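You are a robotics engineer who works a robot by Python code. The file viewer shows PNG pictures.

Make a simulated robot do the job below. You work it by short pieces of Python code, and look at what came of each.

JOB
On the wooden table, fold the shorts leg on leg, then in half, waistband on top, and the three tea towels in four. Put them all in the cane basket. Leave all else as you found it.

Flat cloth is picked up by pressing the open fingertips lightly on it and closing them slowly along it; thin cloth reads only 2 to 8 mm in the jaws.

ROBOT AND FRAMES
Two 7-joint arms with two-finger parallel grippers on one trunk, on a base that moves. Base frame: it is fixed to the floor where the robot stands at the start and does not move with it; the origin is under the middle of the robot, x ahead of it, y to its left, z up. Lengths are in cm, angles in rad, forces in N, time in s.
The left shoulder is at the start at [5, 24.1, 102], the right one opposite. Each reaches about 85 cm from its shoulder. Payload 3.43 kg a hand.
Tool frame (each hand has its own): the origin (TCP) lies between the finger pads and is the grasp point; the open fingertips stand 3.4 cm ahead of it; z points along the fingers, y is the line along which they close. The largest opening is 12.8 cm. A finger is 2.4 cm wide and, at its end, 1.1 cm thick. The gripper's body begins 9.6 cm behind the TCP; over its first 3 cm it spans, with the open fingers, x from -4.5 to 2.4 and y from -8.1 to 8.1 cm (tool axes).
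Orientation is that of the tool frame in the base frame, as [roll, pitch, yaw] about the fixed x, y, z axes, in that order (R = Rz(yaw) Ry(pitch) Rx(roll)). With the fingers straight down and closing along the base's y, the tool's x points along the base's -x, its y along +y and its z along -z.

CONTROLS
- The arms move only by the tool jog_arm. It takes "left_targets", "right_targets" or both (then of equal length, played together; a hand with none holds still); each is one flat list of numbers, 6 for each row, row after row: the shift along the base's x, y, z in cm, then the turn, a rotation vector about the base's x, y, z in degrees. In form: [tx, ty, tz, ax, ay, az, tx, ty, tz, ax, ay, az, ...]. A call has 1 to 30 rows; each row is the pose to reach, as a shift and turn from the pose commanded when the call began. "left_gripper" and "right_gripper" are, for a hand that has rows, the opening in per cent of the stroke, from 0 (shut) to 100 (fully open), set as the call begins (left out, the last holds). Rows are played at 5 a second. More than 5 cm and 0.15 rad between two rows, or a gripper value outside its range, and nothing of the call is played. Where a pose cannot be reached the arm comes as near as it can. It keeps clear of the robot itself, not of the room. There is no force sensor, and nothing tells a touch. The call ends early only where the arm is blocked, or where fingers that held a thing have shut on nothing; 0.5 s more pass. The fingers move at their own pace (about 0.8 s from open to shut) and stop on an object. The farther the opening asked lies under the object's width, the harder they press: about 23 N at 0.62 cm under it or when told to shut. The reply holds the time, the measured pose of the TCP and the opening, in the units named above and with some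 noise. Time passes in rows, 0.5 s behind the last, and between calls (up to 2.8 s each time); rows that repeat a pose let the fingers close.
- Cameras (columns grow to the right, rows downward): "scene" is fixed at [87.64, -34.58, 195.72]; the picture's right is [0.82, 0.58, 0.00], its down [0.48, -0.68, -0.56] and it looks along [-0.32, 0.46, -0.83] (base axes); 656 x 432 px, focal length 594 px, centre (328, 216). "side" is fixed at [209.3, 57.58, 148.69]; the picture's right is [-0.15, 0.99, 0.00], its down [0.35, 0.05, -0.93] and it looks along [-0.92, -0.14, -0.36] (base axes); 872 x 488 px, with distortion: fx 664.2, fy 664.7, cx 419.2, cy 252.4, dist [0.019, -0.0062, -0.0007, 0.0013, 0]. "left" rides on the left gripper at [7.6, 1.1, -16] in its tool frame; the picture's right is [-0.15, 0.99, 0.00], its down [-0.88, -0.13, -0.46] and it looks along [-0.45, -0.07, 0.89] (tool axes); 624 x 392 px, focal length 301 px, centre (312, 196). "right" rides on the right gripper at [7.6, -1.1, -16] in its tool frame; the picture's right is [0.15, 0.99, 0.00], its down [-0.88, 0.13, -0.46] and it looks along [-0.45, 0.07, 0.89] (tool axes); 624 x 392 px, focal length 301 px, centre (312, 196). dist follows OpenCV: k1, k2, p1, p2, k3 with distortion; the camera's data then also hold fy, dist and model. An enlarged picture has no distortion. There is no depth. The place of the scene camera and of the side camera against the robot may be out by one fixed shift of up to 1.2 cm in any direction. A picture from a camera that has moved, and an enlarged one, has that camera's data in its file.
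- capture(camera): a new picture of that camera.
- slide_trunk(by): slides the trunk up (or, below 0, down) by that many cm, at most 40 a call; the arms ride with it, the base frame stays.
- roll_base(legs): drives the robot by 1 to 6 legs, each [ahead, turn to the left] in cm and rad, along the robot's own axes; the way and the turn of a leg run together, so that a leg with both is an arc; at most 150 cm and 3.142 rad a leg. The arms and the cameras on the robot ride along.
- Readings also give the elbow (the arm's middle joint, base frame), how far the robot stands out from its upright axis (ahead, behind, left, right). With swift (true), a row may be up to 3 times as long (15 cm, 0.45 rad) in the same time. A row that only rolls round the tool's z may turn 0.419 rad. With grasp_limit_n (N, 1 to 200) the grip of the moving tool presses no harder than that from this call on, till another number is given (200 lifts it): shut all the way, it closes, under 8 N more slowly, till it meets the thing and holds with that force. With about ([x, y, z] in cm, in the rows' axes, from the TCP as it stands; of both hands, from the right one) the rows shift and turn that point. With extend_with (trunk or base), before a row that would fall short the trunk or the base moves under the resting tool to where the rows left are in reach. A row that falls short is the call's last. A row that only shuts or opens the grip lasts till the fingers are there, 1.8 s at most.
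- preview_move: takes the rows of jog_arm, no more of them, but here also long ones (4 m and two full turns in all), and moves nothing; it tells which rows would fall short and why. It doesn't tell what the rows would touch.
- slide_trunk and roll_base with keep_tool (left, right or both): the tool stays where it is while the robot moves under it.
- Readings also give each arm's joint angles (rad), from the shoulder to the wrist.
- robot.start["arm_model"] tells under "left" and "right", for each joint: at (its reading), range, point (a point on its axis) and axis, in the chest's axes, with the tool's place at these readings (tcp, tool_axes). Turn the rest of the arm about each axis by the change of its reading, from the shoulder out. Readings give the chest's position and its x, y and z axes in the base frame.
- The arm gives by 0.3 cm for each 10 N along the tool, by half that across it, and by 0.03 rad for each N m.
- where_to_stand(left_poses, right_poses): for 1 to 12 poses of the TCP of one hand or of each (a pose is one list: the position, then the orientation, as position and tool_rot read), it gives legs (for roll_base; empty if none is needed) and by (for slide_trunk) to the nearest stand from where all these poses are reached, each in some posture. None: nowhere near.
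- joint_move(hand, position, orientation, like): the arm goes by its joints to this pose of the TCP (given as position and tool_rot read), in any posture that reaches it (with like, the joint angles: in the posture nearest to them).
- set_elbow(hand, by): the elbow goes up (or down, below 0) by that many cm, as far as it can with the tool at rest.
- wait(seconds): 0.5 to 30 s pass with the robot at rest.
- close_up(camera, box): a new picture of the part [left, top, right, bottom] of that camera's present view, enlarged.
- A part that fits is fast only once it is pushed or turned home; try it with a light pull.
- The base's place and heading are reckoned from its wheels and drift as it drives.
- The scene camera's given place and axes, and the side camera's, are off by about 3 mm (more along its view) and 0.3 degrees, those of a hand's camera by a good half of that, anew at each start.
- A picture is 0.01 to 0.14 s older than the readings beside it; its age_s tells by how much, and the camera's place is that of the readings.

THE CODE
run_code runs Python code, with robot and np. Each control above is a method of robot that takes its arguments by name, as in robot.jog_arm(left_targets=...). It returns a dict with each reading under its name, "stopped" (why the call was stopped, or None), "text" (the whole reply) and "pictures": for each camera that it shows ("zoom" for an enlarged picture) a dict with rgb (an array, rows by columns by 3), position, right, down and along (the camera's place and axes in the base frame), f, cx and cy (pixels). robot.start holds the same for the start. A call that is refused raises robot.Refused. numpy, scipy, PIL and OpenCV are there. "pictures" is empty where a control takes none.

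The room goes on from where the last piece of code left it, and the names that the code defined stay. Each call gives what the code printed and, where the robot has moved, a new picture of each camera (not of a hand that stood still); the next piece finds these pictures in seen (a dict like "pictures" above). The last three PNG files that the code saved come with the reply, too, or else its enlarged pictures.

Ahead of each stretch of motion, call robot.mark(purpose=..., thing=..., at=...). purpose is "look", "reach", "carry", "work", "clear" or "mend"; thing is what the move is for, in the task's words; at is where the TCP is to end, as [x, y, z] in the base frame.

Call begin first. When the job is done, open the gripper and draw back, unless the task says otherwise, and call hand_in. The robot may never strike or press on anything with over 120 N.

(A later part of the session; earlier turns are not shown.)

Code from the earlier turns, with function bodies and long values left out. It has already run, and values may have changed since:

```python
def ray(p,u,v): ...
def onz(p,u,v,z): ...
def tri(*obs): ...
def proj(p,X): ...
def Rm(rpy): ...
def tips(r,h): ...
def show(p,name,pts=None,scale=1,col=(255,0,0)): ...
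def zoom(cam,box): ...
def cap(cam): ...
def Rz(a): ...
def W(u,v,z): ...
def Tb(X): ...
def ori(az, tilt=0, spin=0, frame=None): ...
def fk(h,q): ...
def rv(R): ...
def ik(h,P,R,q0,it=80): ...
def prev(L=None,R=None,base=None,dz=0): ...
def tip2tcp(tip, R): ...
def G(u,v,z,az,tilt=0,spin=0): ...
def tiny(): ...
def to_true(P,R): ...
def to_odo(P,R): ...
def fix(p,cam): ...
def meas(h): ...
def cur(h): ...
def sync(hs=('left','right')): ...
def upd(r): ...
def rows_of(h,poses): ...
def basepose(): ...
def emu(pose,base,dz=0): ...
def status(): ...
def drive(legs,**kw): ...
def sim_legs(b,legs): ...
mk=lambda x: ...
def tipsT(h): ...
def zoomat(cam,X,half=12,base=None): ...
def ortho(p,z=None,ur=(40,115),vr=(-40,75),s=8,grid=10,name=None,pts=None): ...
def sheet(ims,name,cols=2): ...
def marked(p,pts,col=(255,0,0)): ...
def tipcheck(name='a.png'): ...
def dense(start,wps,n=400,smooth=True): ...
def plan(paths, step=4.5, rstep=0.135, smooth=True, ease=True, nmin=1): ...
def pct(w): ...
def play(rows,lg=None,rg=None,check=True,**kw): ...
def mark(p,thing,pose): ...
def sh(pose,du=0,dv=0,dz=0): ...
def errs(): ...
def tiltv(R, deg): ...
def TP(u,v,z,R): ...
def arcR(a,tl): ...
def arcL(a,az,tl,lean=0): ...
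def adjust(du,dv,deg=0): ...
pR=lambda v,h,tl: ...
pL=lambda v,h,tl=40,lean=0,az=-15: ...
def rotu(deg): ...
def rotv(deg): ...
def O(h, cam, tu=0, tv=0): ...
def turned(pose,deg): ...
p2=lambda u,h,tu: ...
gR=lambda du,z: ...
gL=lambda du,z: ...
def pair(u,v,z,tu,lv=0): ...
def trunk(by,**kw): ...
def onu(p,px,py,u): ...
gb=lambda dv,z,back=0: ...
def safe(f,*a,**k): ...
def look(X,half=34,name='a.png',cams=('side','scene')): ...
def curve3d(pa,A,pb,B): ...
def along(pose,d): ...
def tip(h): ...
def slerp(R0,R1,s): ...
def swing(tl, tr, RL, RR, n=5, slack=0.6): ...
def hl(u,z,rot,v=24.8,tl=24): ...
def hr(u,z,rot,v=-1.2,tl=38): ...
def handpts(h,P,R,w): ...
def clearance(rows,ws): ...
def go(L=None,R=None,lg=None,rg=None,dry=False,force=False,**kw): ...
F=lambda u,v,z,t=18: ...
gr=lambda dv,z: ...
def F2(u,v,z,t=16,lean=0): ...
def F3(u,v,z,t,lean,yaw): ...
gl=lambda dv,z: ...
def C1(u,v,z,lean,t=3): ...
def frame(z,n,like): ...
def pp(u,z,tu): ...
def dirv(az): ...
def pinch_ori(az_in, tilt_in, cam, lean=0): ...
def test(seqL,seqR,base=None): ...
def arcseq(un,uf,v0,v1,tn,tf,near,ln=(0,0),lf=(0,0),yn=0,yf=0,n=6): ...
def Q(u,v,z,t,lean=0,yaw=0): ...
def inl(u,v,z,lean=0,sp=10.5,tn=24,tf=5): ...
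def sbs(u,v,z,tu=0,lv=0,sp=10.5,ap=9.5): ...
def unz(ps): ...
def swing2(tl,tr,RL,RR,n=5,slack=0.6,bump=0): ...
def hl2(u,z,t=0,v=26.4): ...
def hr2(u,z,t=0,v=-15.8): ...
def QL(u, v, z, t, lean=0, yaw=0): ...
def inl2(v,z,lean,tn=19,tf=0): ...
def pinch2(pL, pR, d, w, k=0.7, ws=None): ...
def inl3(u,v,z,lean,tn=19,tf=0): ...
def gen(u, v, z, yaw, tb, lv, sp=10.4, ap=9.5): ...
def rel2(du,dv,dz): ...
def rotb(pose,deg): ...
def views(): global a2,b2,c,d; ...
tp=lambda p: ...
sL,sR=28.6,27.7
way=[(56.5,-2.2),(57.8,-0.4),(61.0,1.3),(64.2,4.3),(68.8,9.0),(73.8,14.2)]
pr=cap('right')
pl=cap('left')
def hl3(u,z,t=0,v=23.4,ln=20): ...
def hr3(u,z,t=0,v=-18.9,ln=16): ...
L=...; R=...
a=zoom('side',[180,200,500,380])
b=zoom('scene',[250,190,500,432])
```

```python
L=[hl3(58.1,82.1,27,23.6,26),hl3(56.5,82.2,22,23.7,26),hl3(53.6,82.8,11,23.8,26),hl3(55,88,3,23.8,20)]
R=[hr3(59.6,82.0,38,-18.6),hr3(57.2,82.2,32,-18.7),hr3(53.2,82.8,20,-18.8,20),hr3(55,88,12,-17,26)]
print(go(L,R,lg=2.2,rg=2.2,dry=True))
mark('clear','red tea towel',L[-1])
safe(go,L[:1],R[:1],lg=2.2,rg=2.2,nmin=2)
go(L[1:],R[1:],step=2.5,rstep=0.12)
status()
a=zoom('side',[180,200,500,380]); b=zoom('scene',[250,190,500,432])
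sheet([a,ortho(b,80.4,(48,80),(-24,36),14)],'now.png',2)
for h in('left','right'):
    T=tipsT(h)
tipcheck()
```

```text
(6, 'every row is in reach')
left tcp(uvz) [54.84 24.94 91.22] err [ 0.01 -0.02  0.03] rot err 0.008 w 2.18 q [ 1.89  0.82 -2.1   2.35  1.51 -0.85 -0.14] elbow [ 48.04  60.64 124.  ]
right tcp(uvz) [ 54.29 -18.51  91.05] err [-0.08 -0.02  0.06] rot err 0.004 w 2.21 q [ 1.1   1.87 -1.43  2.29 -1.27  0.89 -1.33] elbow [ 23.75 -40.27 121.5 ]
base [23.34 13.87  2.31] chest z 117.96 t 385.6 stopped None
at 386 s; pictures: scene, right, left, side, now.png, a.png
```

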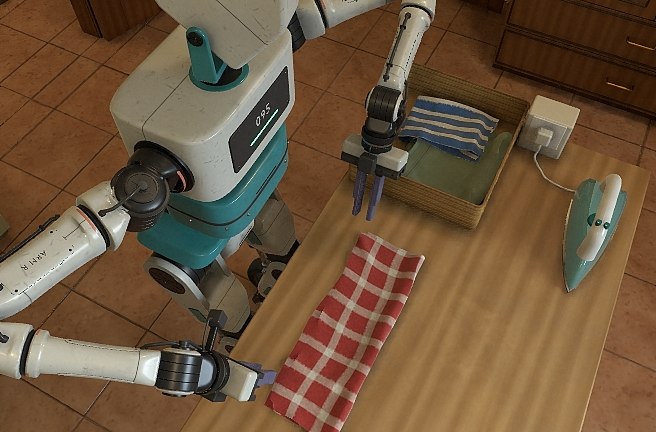

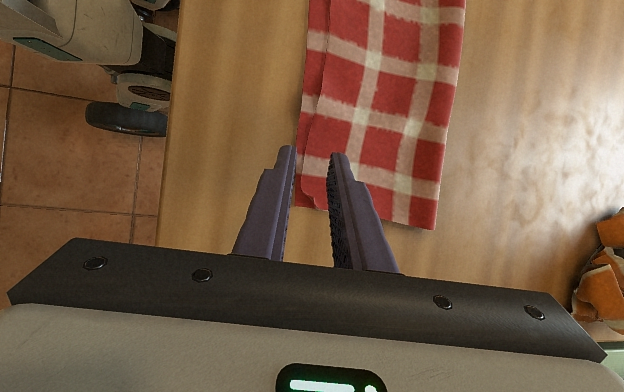

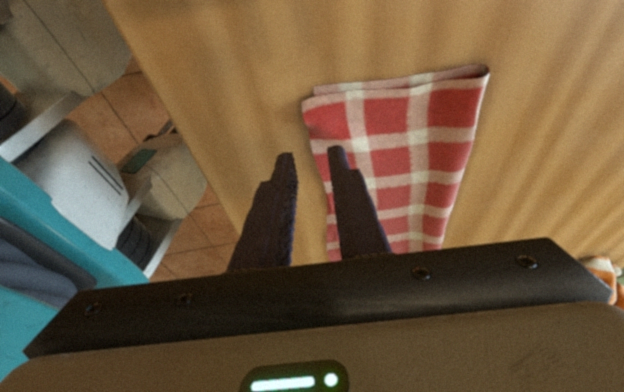

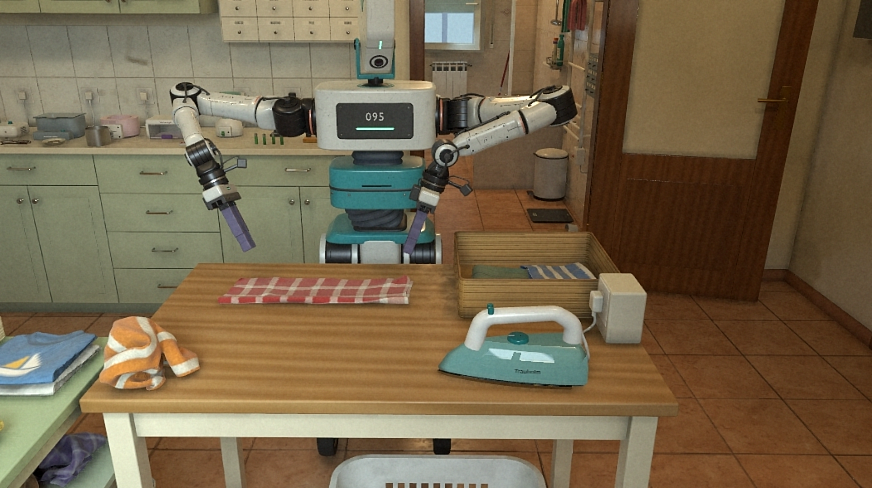

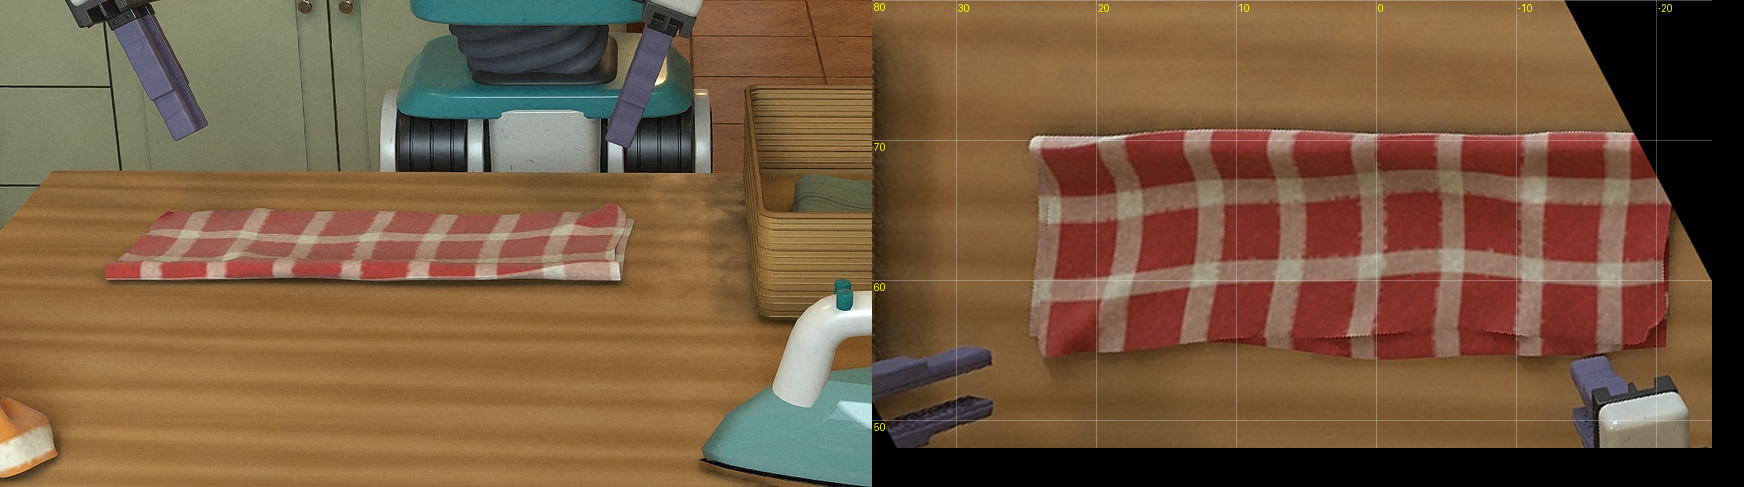

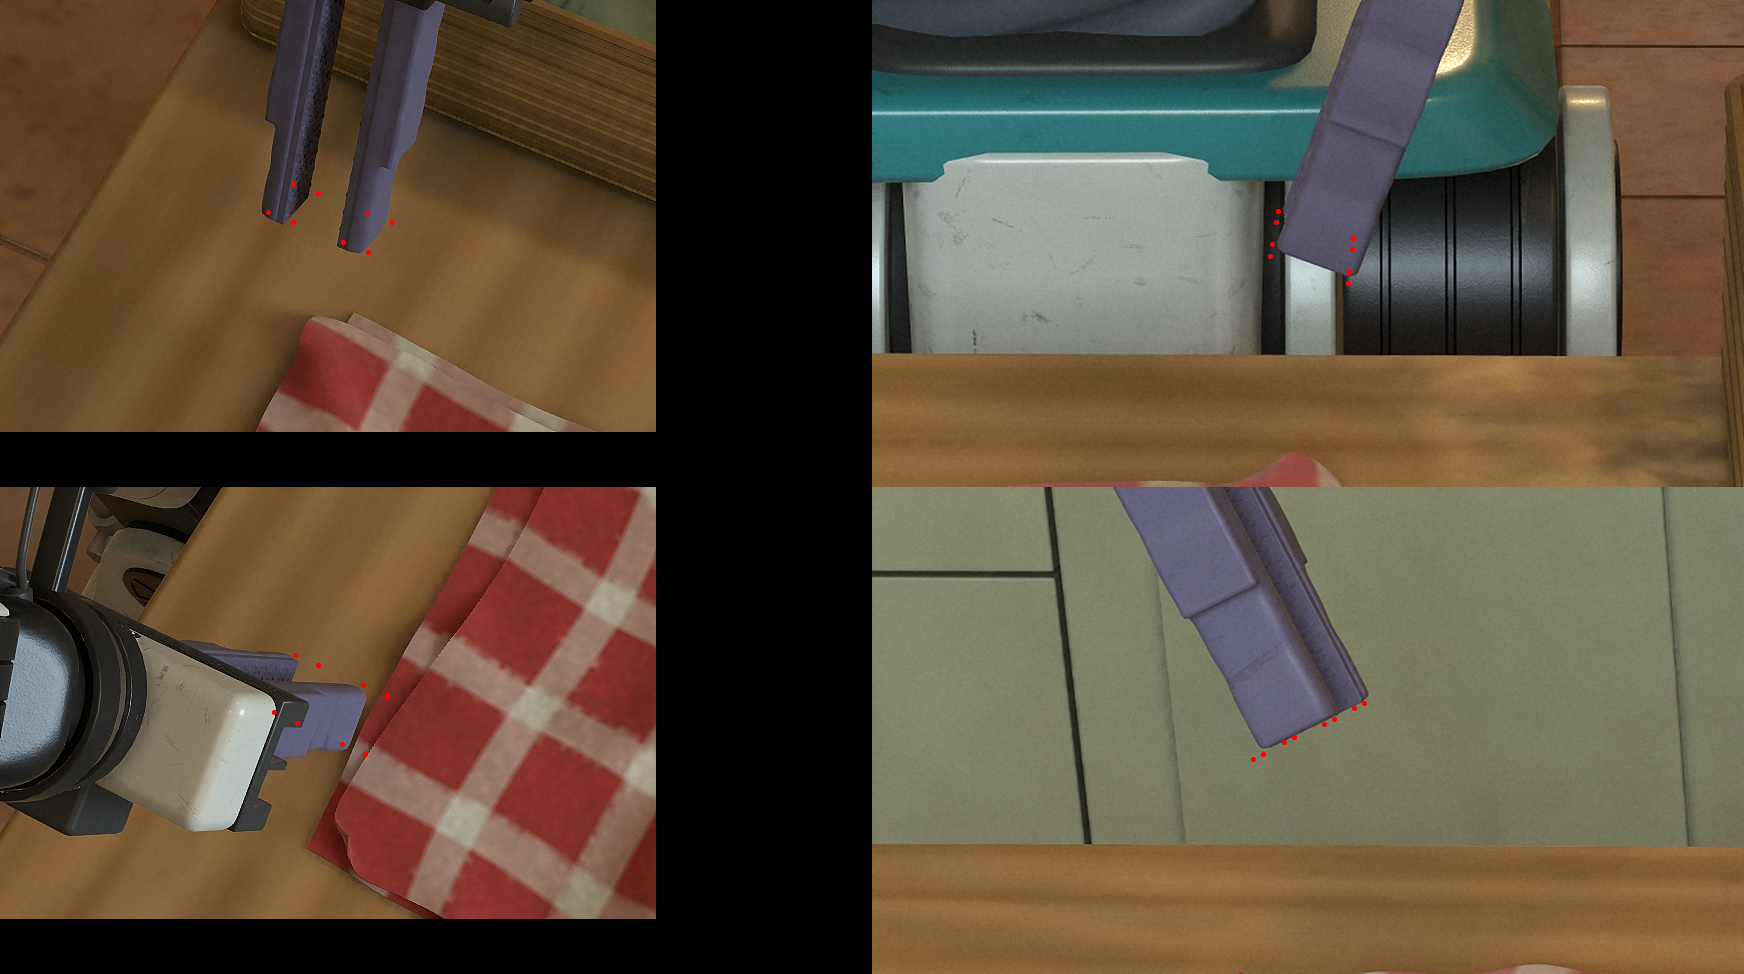

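```python
adjust(-0.5,0.45,-0.65);sync()
gL_=QL(68.1,23.0,79.85,0,-3);gR_=QL(57.8,23.1,79.85,19,-3)
L=[TP(61,23.5,89,ori(55,0,0)),sh(gL_,0,0,7.5),sh(gL_,0,0,5),sh(gL_,0,0,2.5)]
R=[TP(61,-6,89,rotv(8)@ori(70,18,0)),QL(61,10,87.5,14,3,25),sh(gR_,0.5,-1.5,5.5),sh(gR_,0,0,2.5)]
ps=[(gL_,gR_),inl3(63.5,22,90,-6),inl3(64.5,31,103,-6),inl3(64.5,23,100.2,-3),inl3(64.3,13,91,-1),inl3(64,3,82,0),inl3(64,-2,82.2,-10)]
l,r=unz(ps);print(prev(L+l,R+r));print(go(L,R,lg=5,rg=5,dry=True))
mark('reach','red tea towel, left end',gL_)
go(L,R,lg=5,rg=5)
status()
a=zoom('side',[320,200,480,320]); b=zoom('scene',[320,170,460,290])
sheet([a,b,cap('left'),cap('right')],'now.png',2)
```

```text
right hand would fall short: row 7 (row 7: the arm would meet the robot's body; short by 2.7 cm and 0.0 rad; another posture of the arm reaches the last pose; with extend_with the robot looks for a place from which the rows are in reach)
(18, 'every row is in reach')
left tcp(uvz) [68.1  23.23 85.67] err [-0.    0.05 -0.08] rot err 0.011 w 4.99 q [ 1.69  0.39 -2.    1.65  1.68 -1.13 -1.95] elbow [ 55.97  49.5  120.6 ]
right tcp(uvz) [56.73 23.34 85.86] err [ 0.03  0.07 -0.09] rot err 0.003 w 5.01 q [ 1.27 -0.08 -1.67  1.8  -2.17  1.73  1.89] elbow [ 57.54  -4.34 108.8 ]
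base [22.85 14.32  1.66] chest z 117.98 t 389.6 stopped None
at 390 s; pictures: scene, right, left, side, now.png
```

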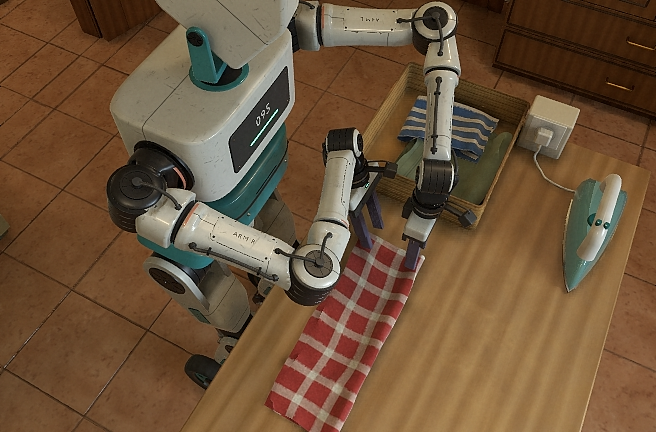

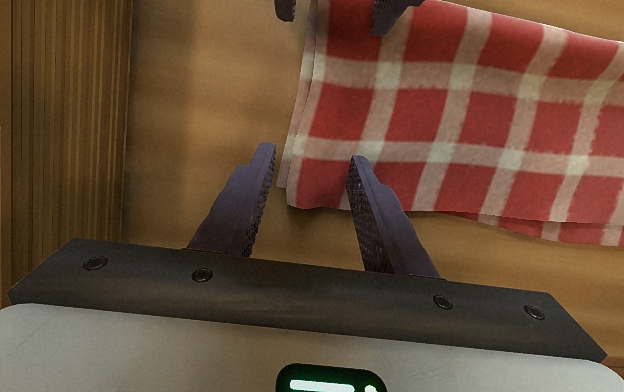

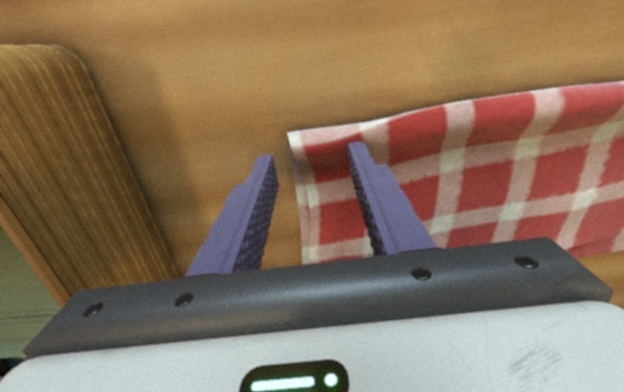

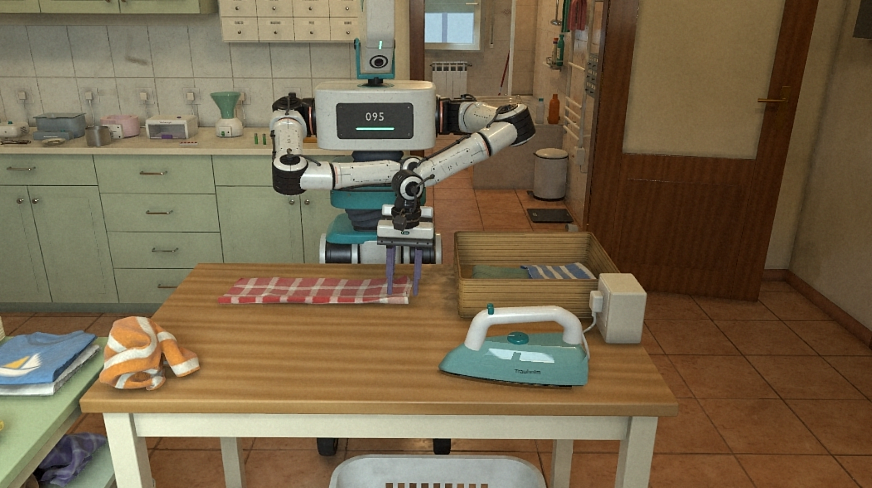

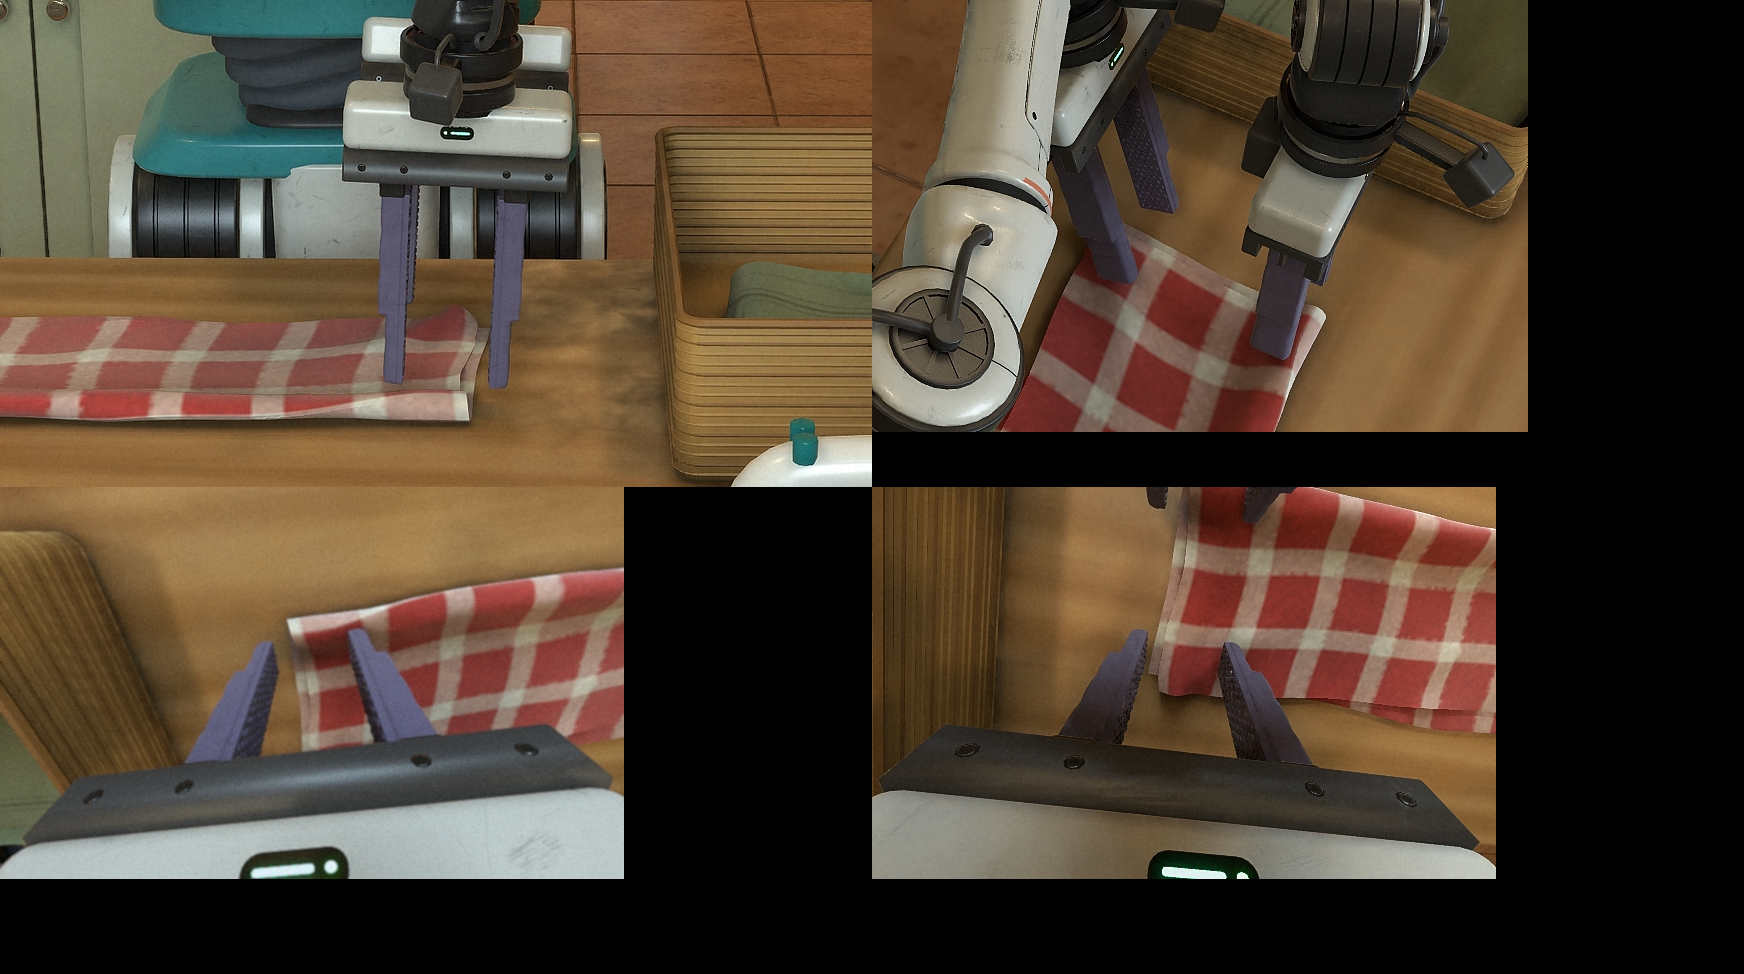

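```python
status()
gL_=sh(gL_,-0.2,-0.3,0);gR_=sh(gR_,0,-0.1,0)
go([gL_],[gR_],step=1.5);print(errs())
print(pinch2(gL_,gR_,(0,-1),5));print(errs())
a=zoom('side',[350,250,450,320]); b=zoom('scene',[320,170,460,290])
sheet([a,b,cap('left'),cap('right')],'now.png',2)
```

```text
left tcp(uvz) [68.1  23.23 85.67] err [-0.    0.05 -0.08] rot err 0.011 w 4.99 q [ 1.69  0.39 -2.    1.65  1.68 -1.13 -1.95] elbow [ 55.97  49.5  120.6 ]
right tcp(uvz) [56.73 23.34 85.86] err [ 0.03  0.07 -0.09] rot err 0.003 w 5.01 q [ 1.27 -0.08 -1.67  1.8  -2.17  1.73  1.89] elbow [ 57.54  -4.34 108.8 ]
base [22.85 14.32  1.66] chest z 117.98 t 389.6 stopped None
{'left': (array([ 0.06, -0.01,  0.38]), 0.01, 4.98), 'right': (array([0.01, 0.02, 0.28]), 0.008, 4.99)}
[(3.12, 3.08), (1.27, 1.57), (0.42, 0.52)]
{'left': (array([-0.14,  0.11,  0.39]), 0.007, 0.42), 'right': (array([0.22, 0.21, 0.4 ]), 0.019, 0.52)}
at 394 s; pictures: scene, right, left, side, now.png
```

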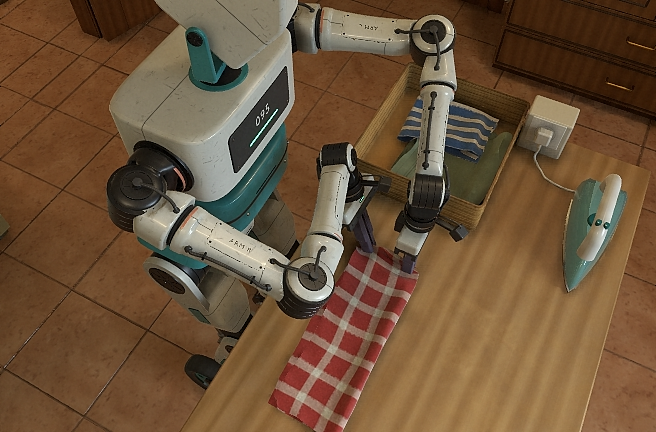

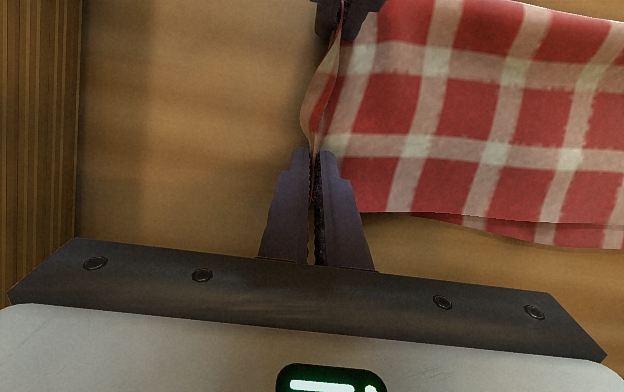

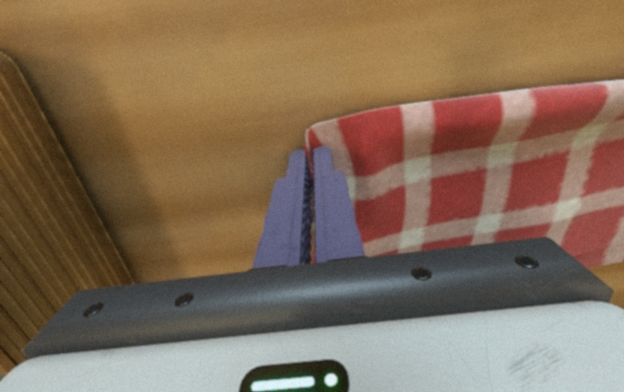

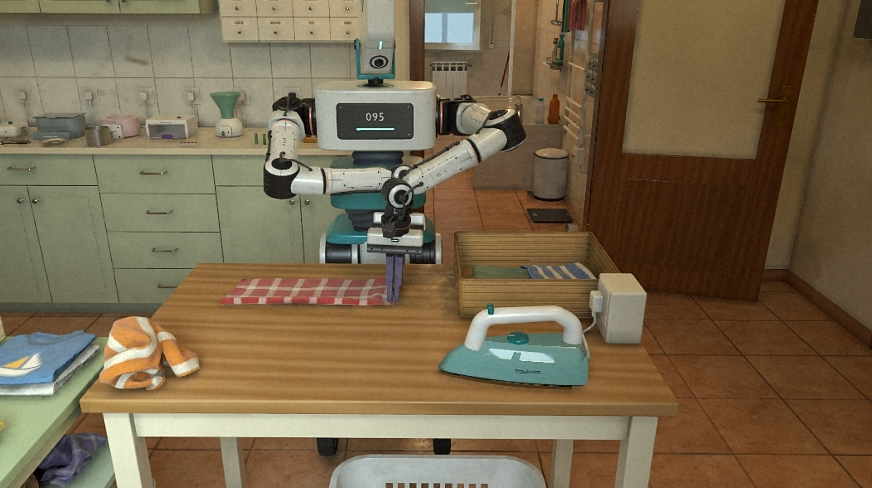

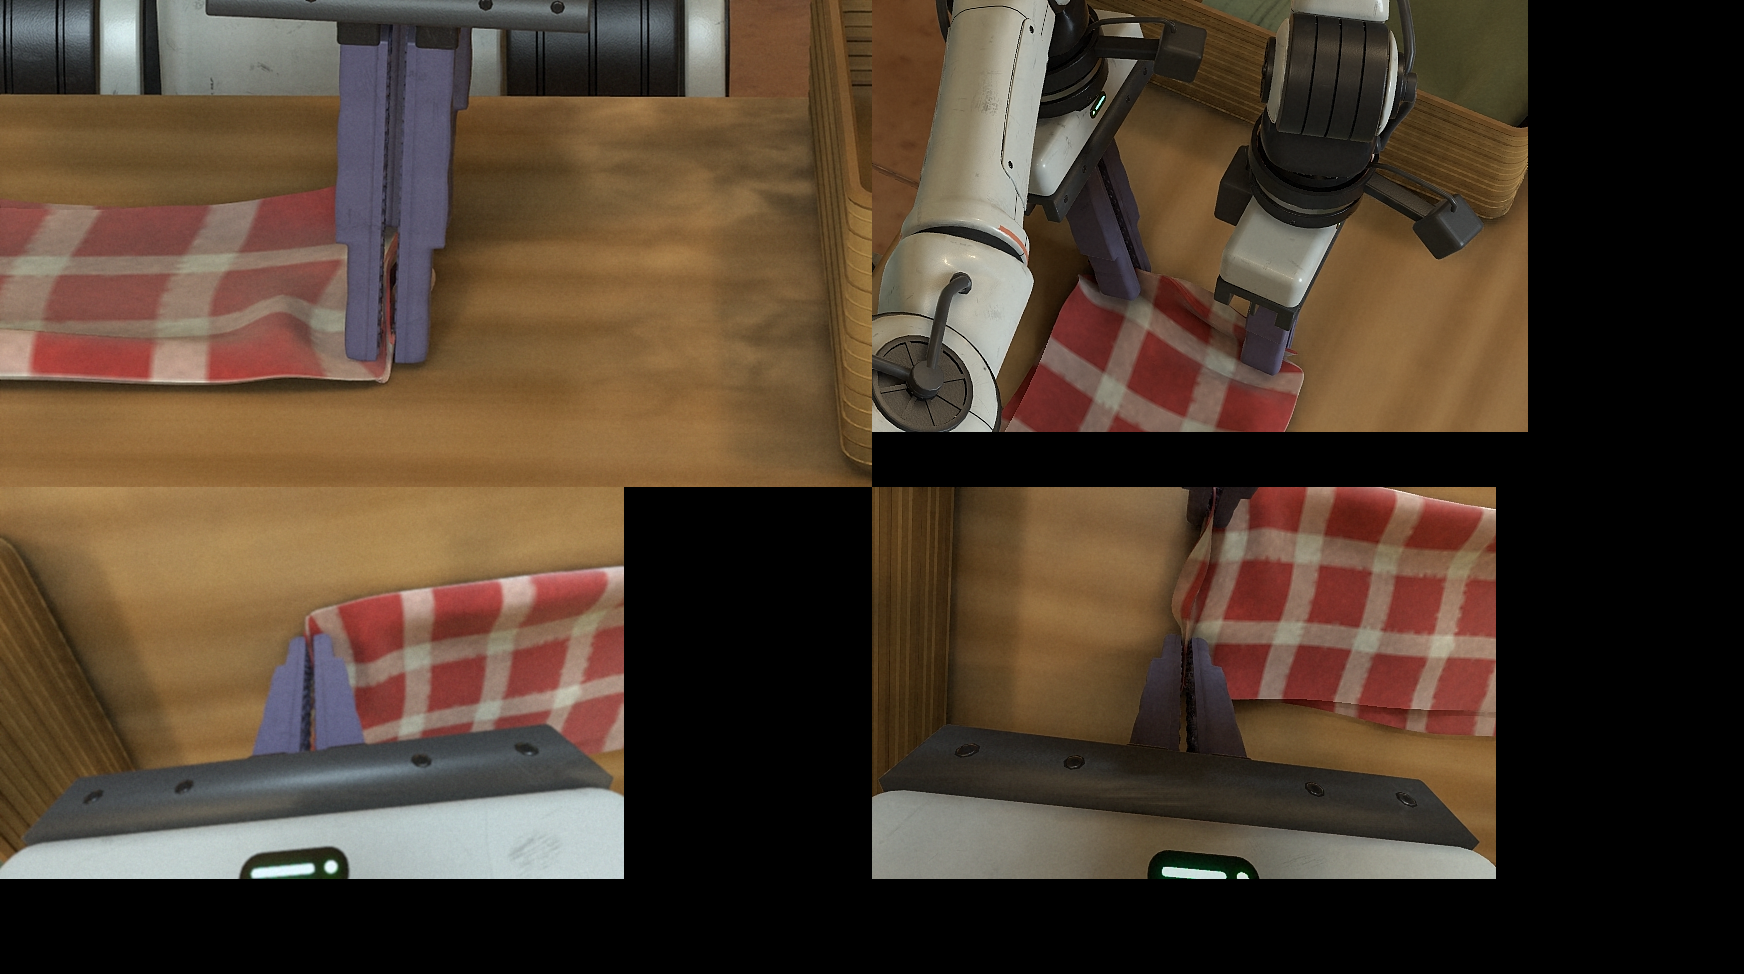

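```python
def inl4(u,v,z,lean,tn=19,tf=0,sp=10.1,dv=-0.15): return Q(u+sp/2,v+dv,z,tf,lean),Q(u-sp/2,v-dv,z+0.3,tn,lean)
ps=[inl4(62.9,21,83,-4),inl4(63.7,24,92,-4),inl4(65,30.5,102.5,0),inl4(64.8,23.5,99.8,-1)]
print(go(*unz(ps),dry=True))
mark('work','red tea towel, second fold',ps[-1][0])
safe(go,*unz(ps),step=2.8)
status()
a=zoom('side',[260,190,480,330]); b=zoom('scene',[270,190,470,410])
sheet([a,ortho(b,80.4,(50,82),(-14,36),14),cap('left'),cap('right')],'now.png',2)
```

```text
(9, 'every row is in reach')
left tcp(uvz) [ 69.77  23.41 103.16] err [-0.08 -0.   -0.04] rot err 0.005 w 0.36 q [ 1.96  0.39 -1.82  1.57  1.94 -1.47 -2.05] elbow [ 54.13  49.37 128.8 ]
right tcp(uvz) [ 58.69  23.74 103.23] err [ 0.05  0.03 -0.08] rot err 0.007 w 0.48 q [ 1.8  -0.05 -1.51  1.79 -1.65  1.68  1.85] elbow [ 58.21  -5.25 125.1 ]
base [22.85 14.32  1.66] chest z 118.0 t 397.0 stopped None
at 398 s; pictures: scene, right, left, side, now.png
```

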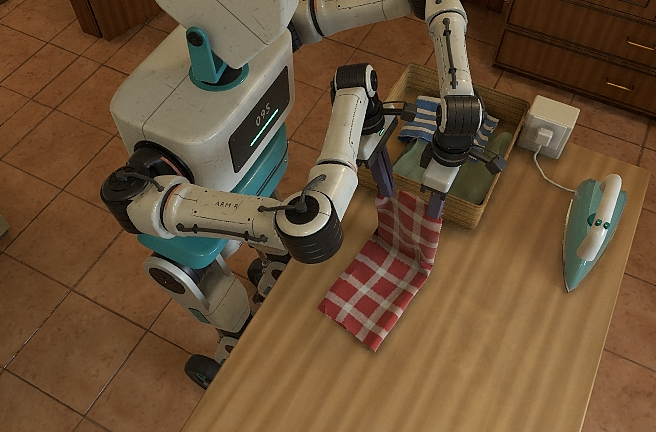

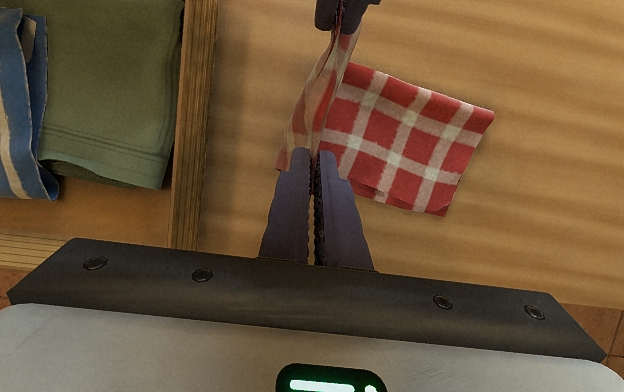

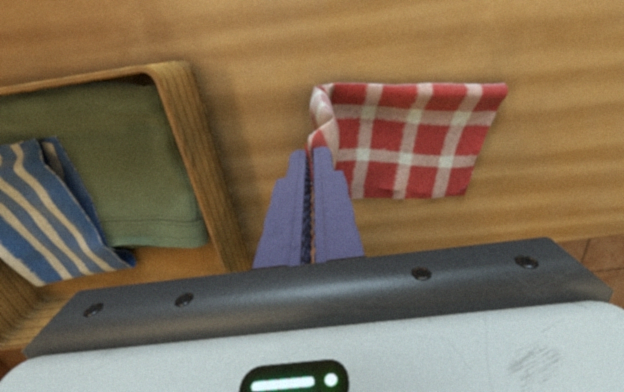

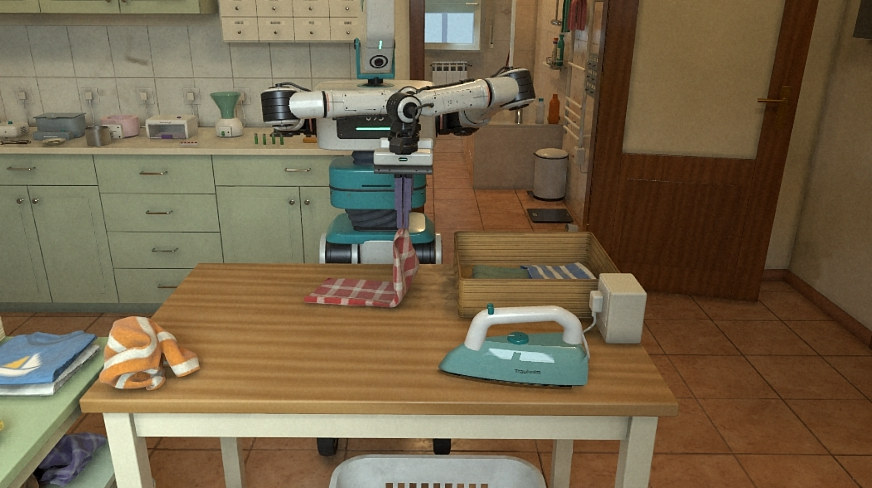

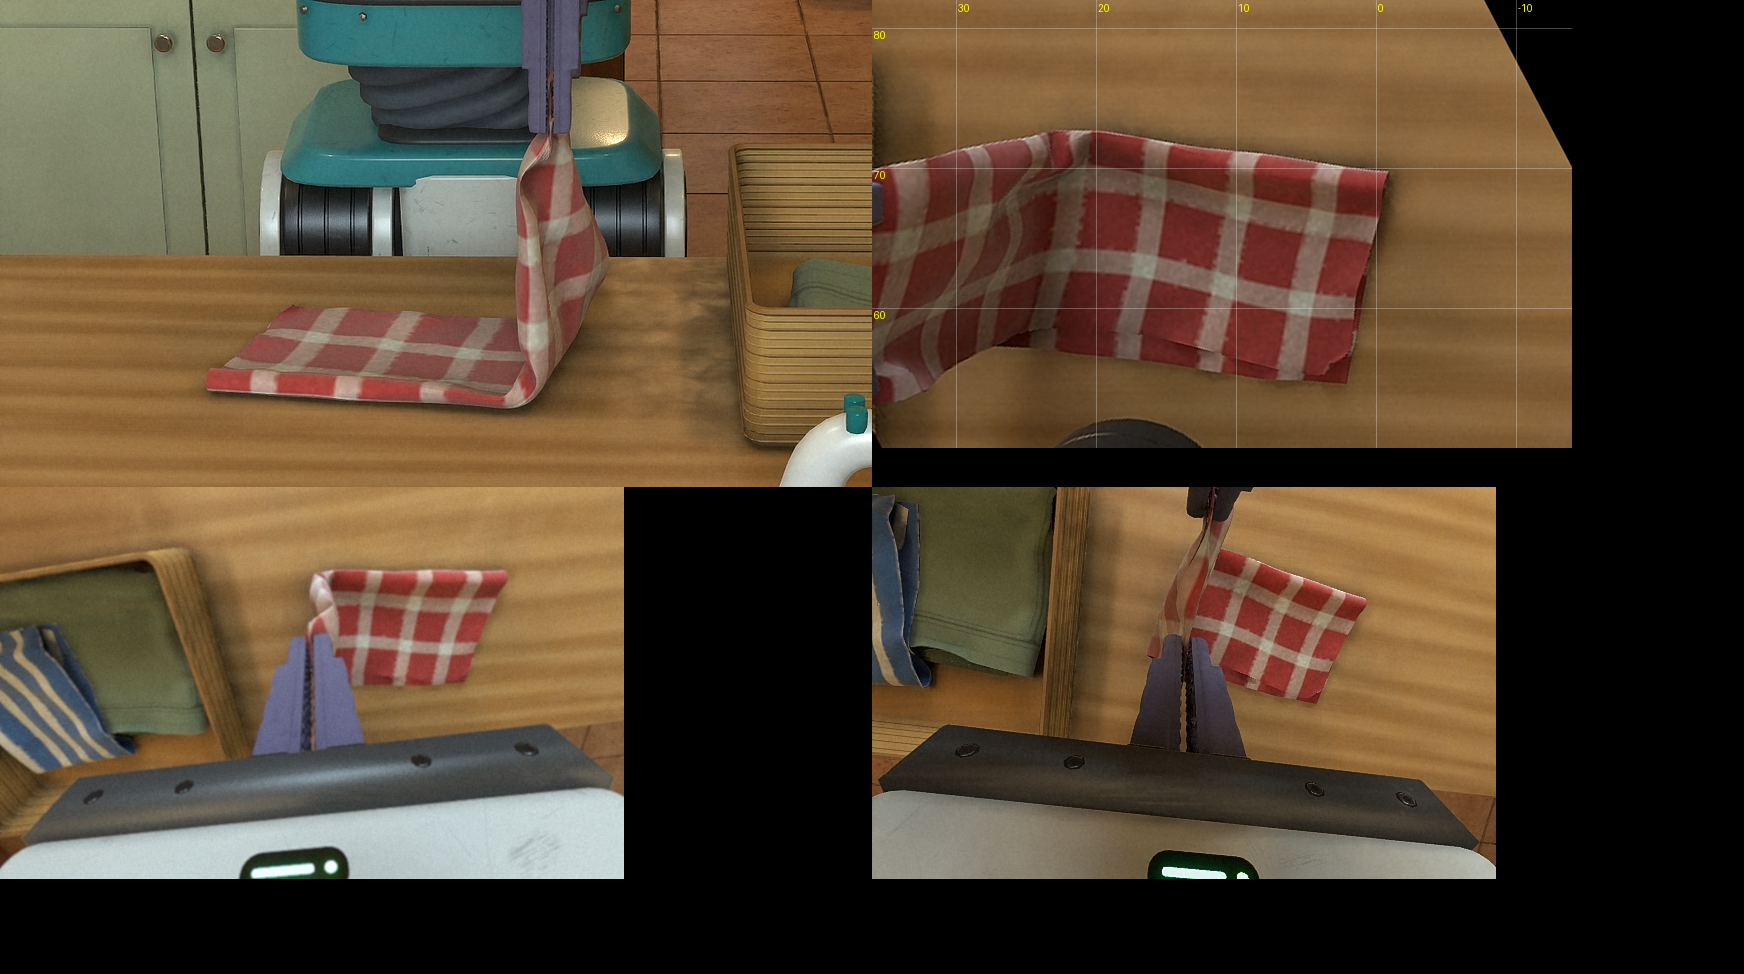

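```python
ps=[gen(64.4,14.5,91.3,-7,1,9.5,10.1),gen(63.0,4.8,82.0,-10.5,0,9.5,10.1)]
ps2=[gen(62.9,4.2,82.2,-10.5,1,9.5,10.1),gen(62.2,-0.8,82.3,-10.5,9,9.5,10.1),gen(62.8,-0.5,85.5,-9,10,9.5,10.1),gen(64,4,89,-8,8,9.5,10.3)]
print(go(*unz(ps+ps2),dry=True))
mark('work','red tea towel, second fold',ps[-1][0])
safe(go,*unz(ps),step=2.4)
status()
a=zoom('side',[280,230,440,330]); b=zoom('scene',[290,220,460,390])
sheet([a,b,cap('left'),cap('right')],'now.png',2)
```

```text
(11, 'every row is in reach')
left tcp(uvz) [67.96  3.91 85.39] err [-0.01  0.03 -0.01] rot err 0.010 w 0.36 q [ 1.6  -0.24 -1.95  1.07  1.78 -1.25 -2.07] elbow [ 56.92  30.34 118.  ]
right tcp(uvz) [56.94  5.98 85.22] err [-0.    0.06  0.01] rot err 0.006 w 0.48 q [ 1.51  0.45 -1.93  2.29 -2.15  1.49  2.14] elbow [ 57.21 -20.58 115.6 ]
base [22.85 14.32  1.66] chest z 117.97 t 400.7 stopped None
at 401 s; pictures: scene, right, left, side, now.png
```

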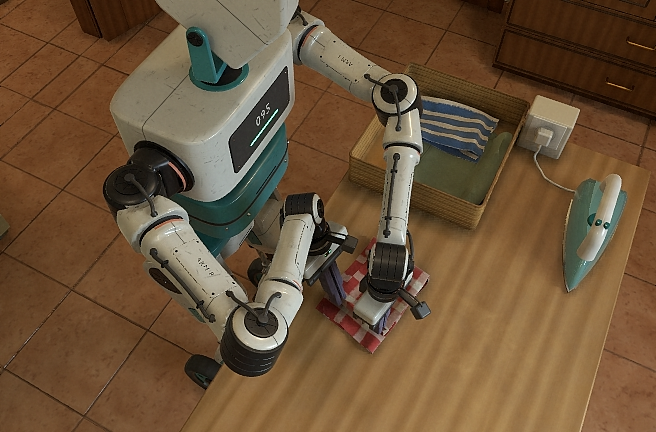

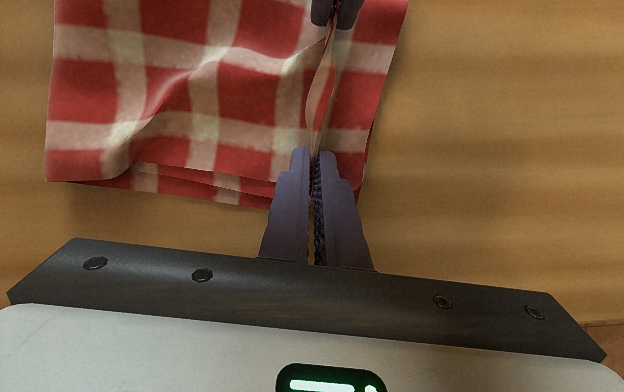

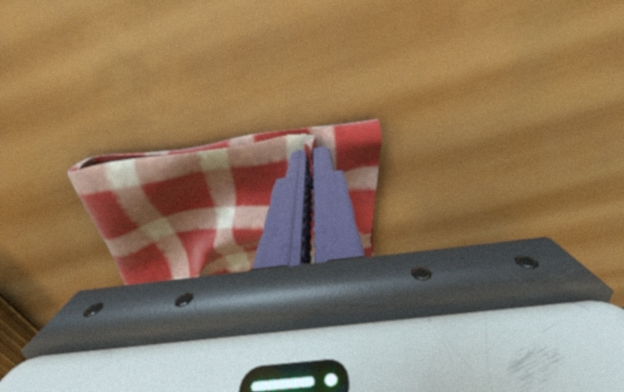

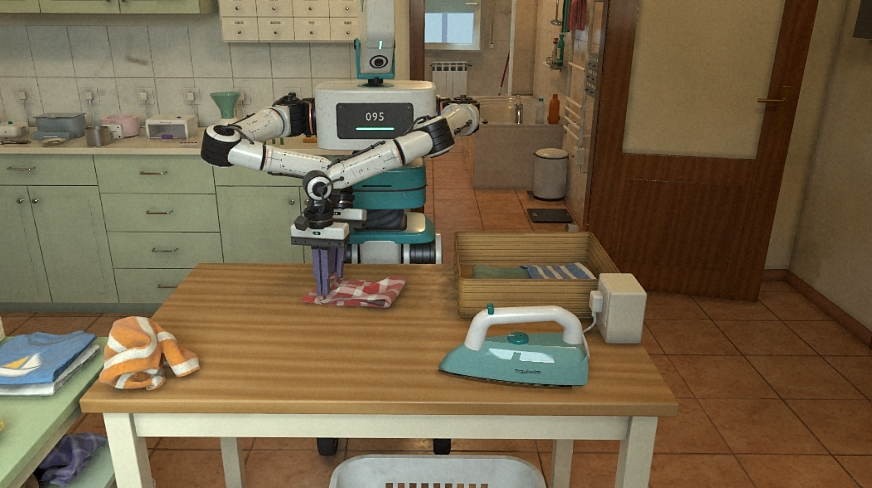

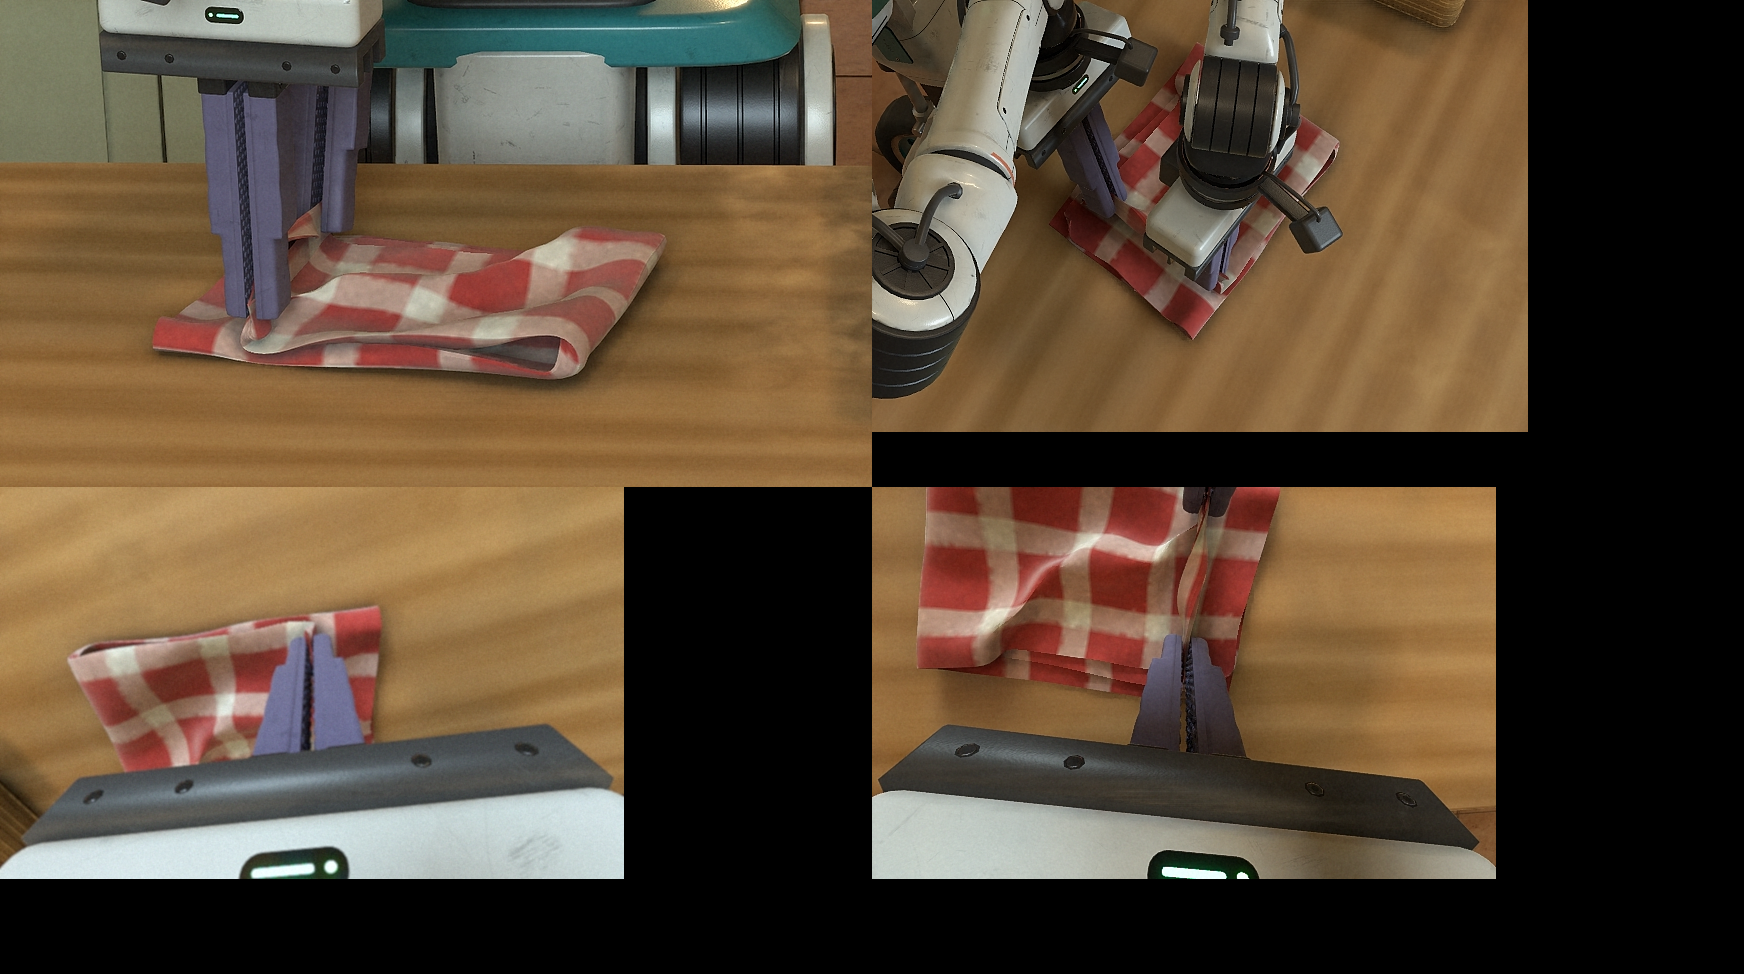

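```python
mark('clear','red tea towel',ps2[-1][0])
safe(go,[ps2[0][0]],[ps2[0][1]],lg=3.2,rg=3.2,nmin=2,ease=False)
go(*unz(ps2[1:]),step=2.2)
status()
a=zoom('side',[280,230,440,330]); b=zoom('scene',[290,220,460,390]);pl=cap('left');pr=cap('right')
sheet([a,b,pl,pr],'now.png',2)
```

```text
left tcp(uvz) [69.16  3.78 92.36] err [-0.    0.03 -0.01] rot err 0.007 w 3.17 q [ 1.7  -0.11 -1.83  1.17  1.86 -1.24 -2.08] elbow [ 57.58  34.08 121.2 ]
right tcp(uvz) [57.88  5.4  92.11] err [ 0.01  0.09 -0.07] rot err 0.004 w 3.19 q [ 1.7   0.4  -1.82  2.26 -1.85  1.61  2.02] elbow [ 57.66 -18.93 121.1 ]
base [22.85 14.32  1.66] chest z 117.93 t 403.7 stopped None
at 404 s; pictures: scene, right, left, side, now.png
```

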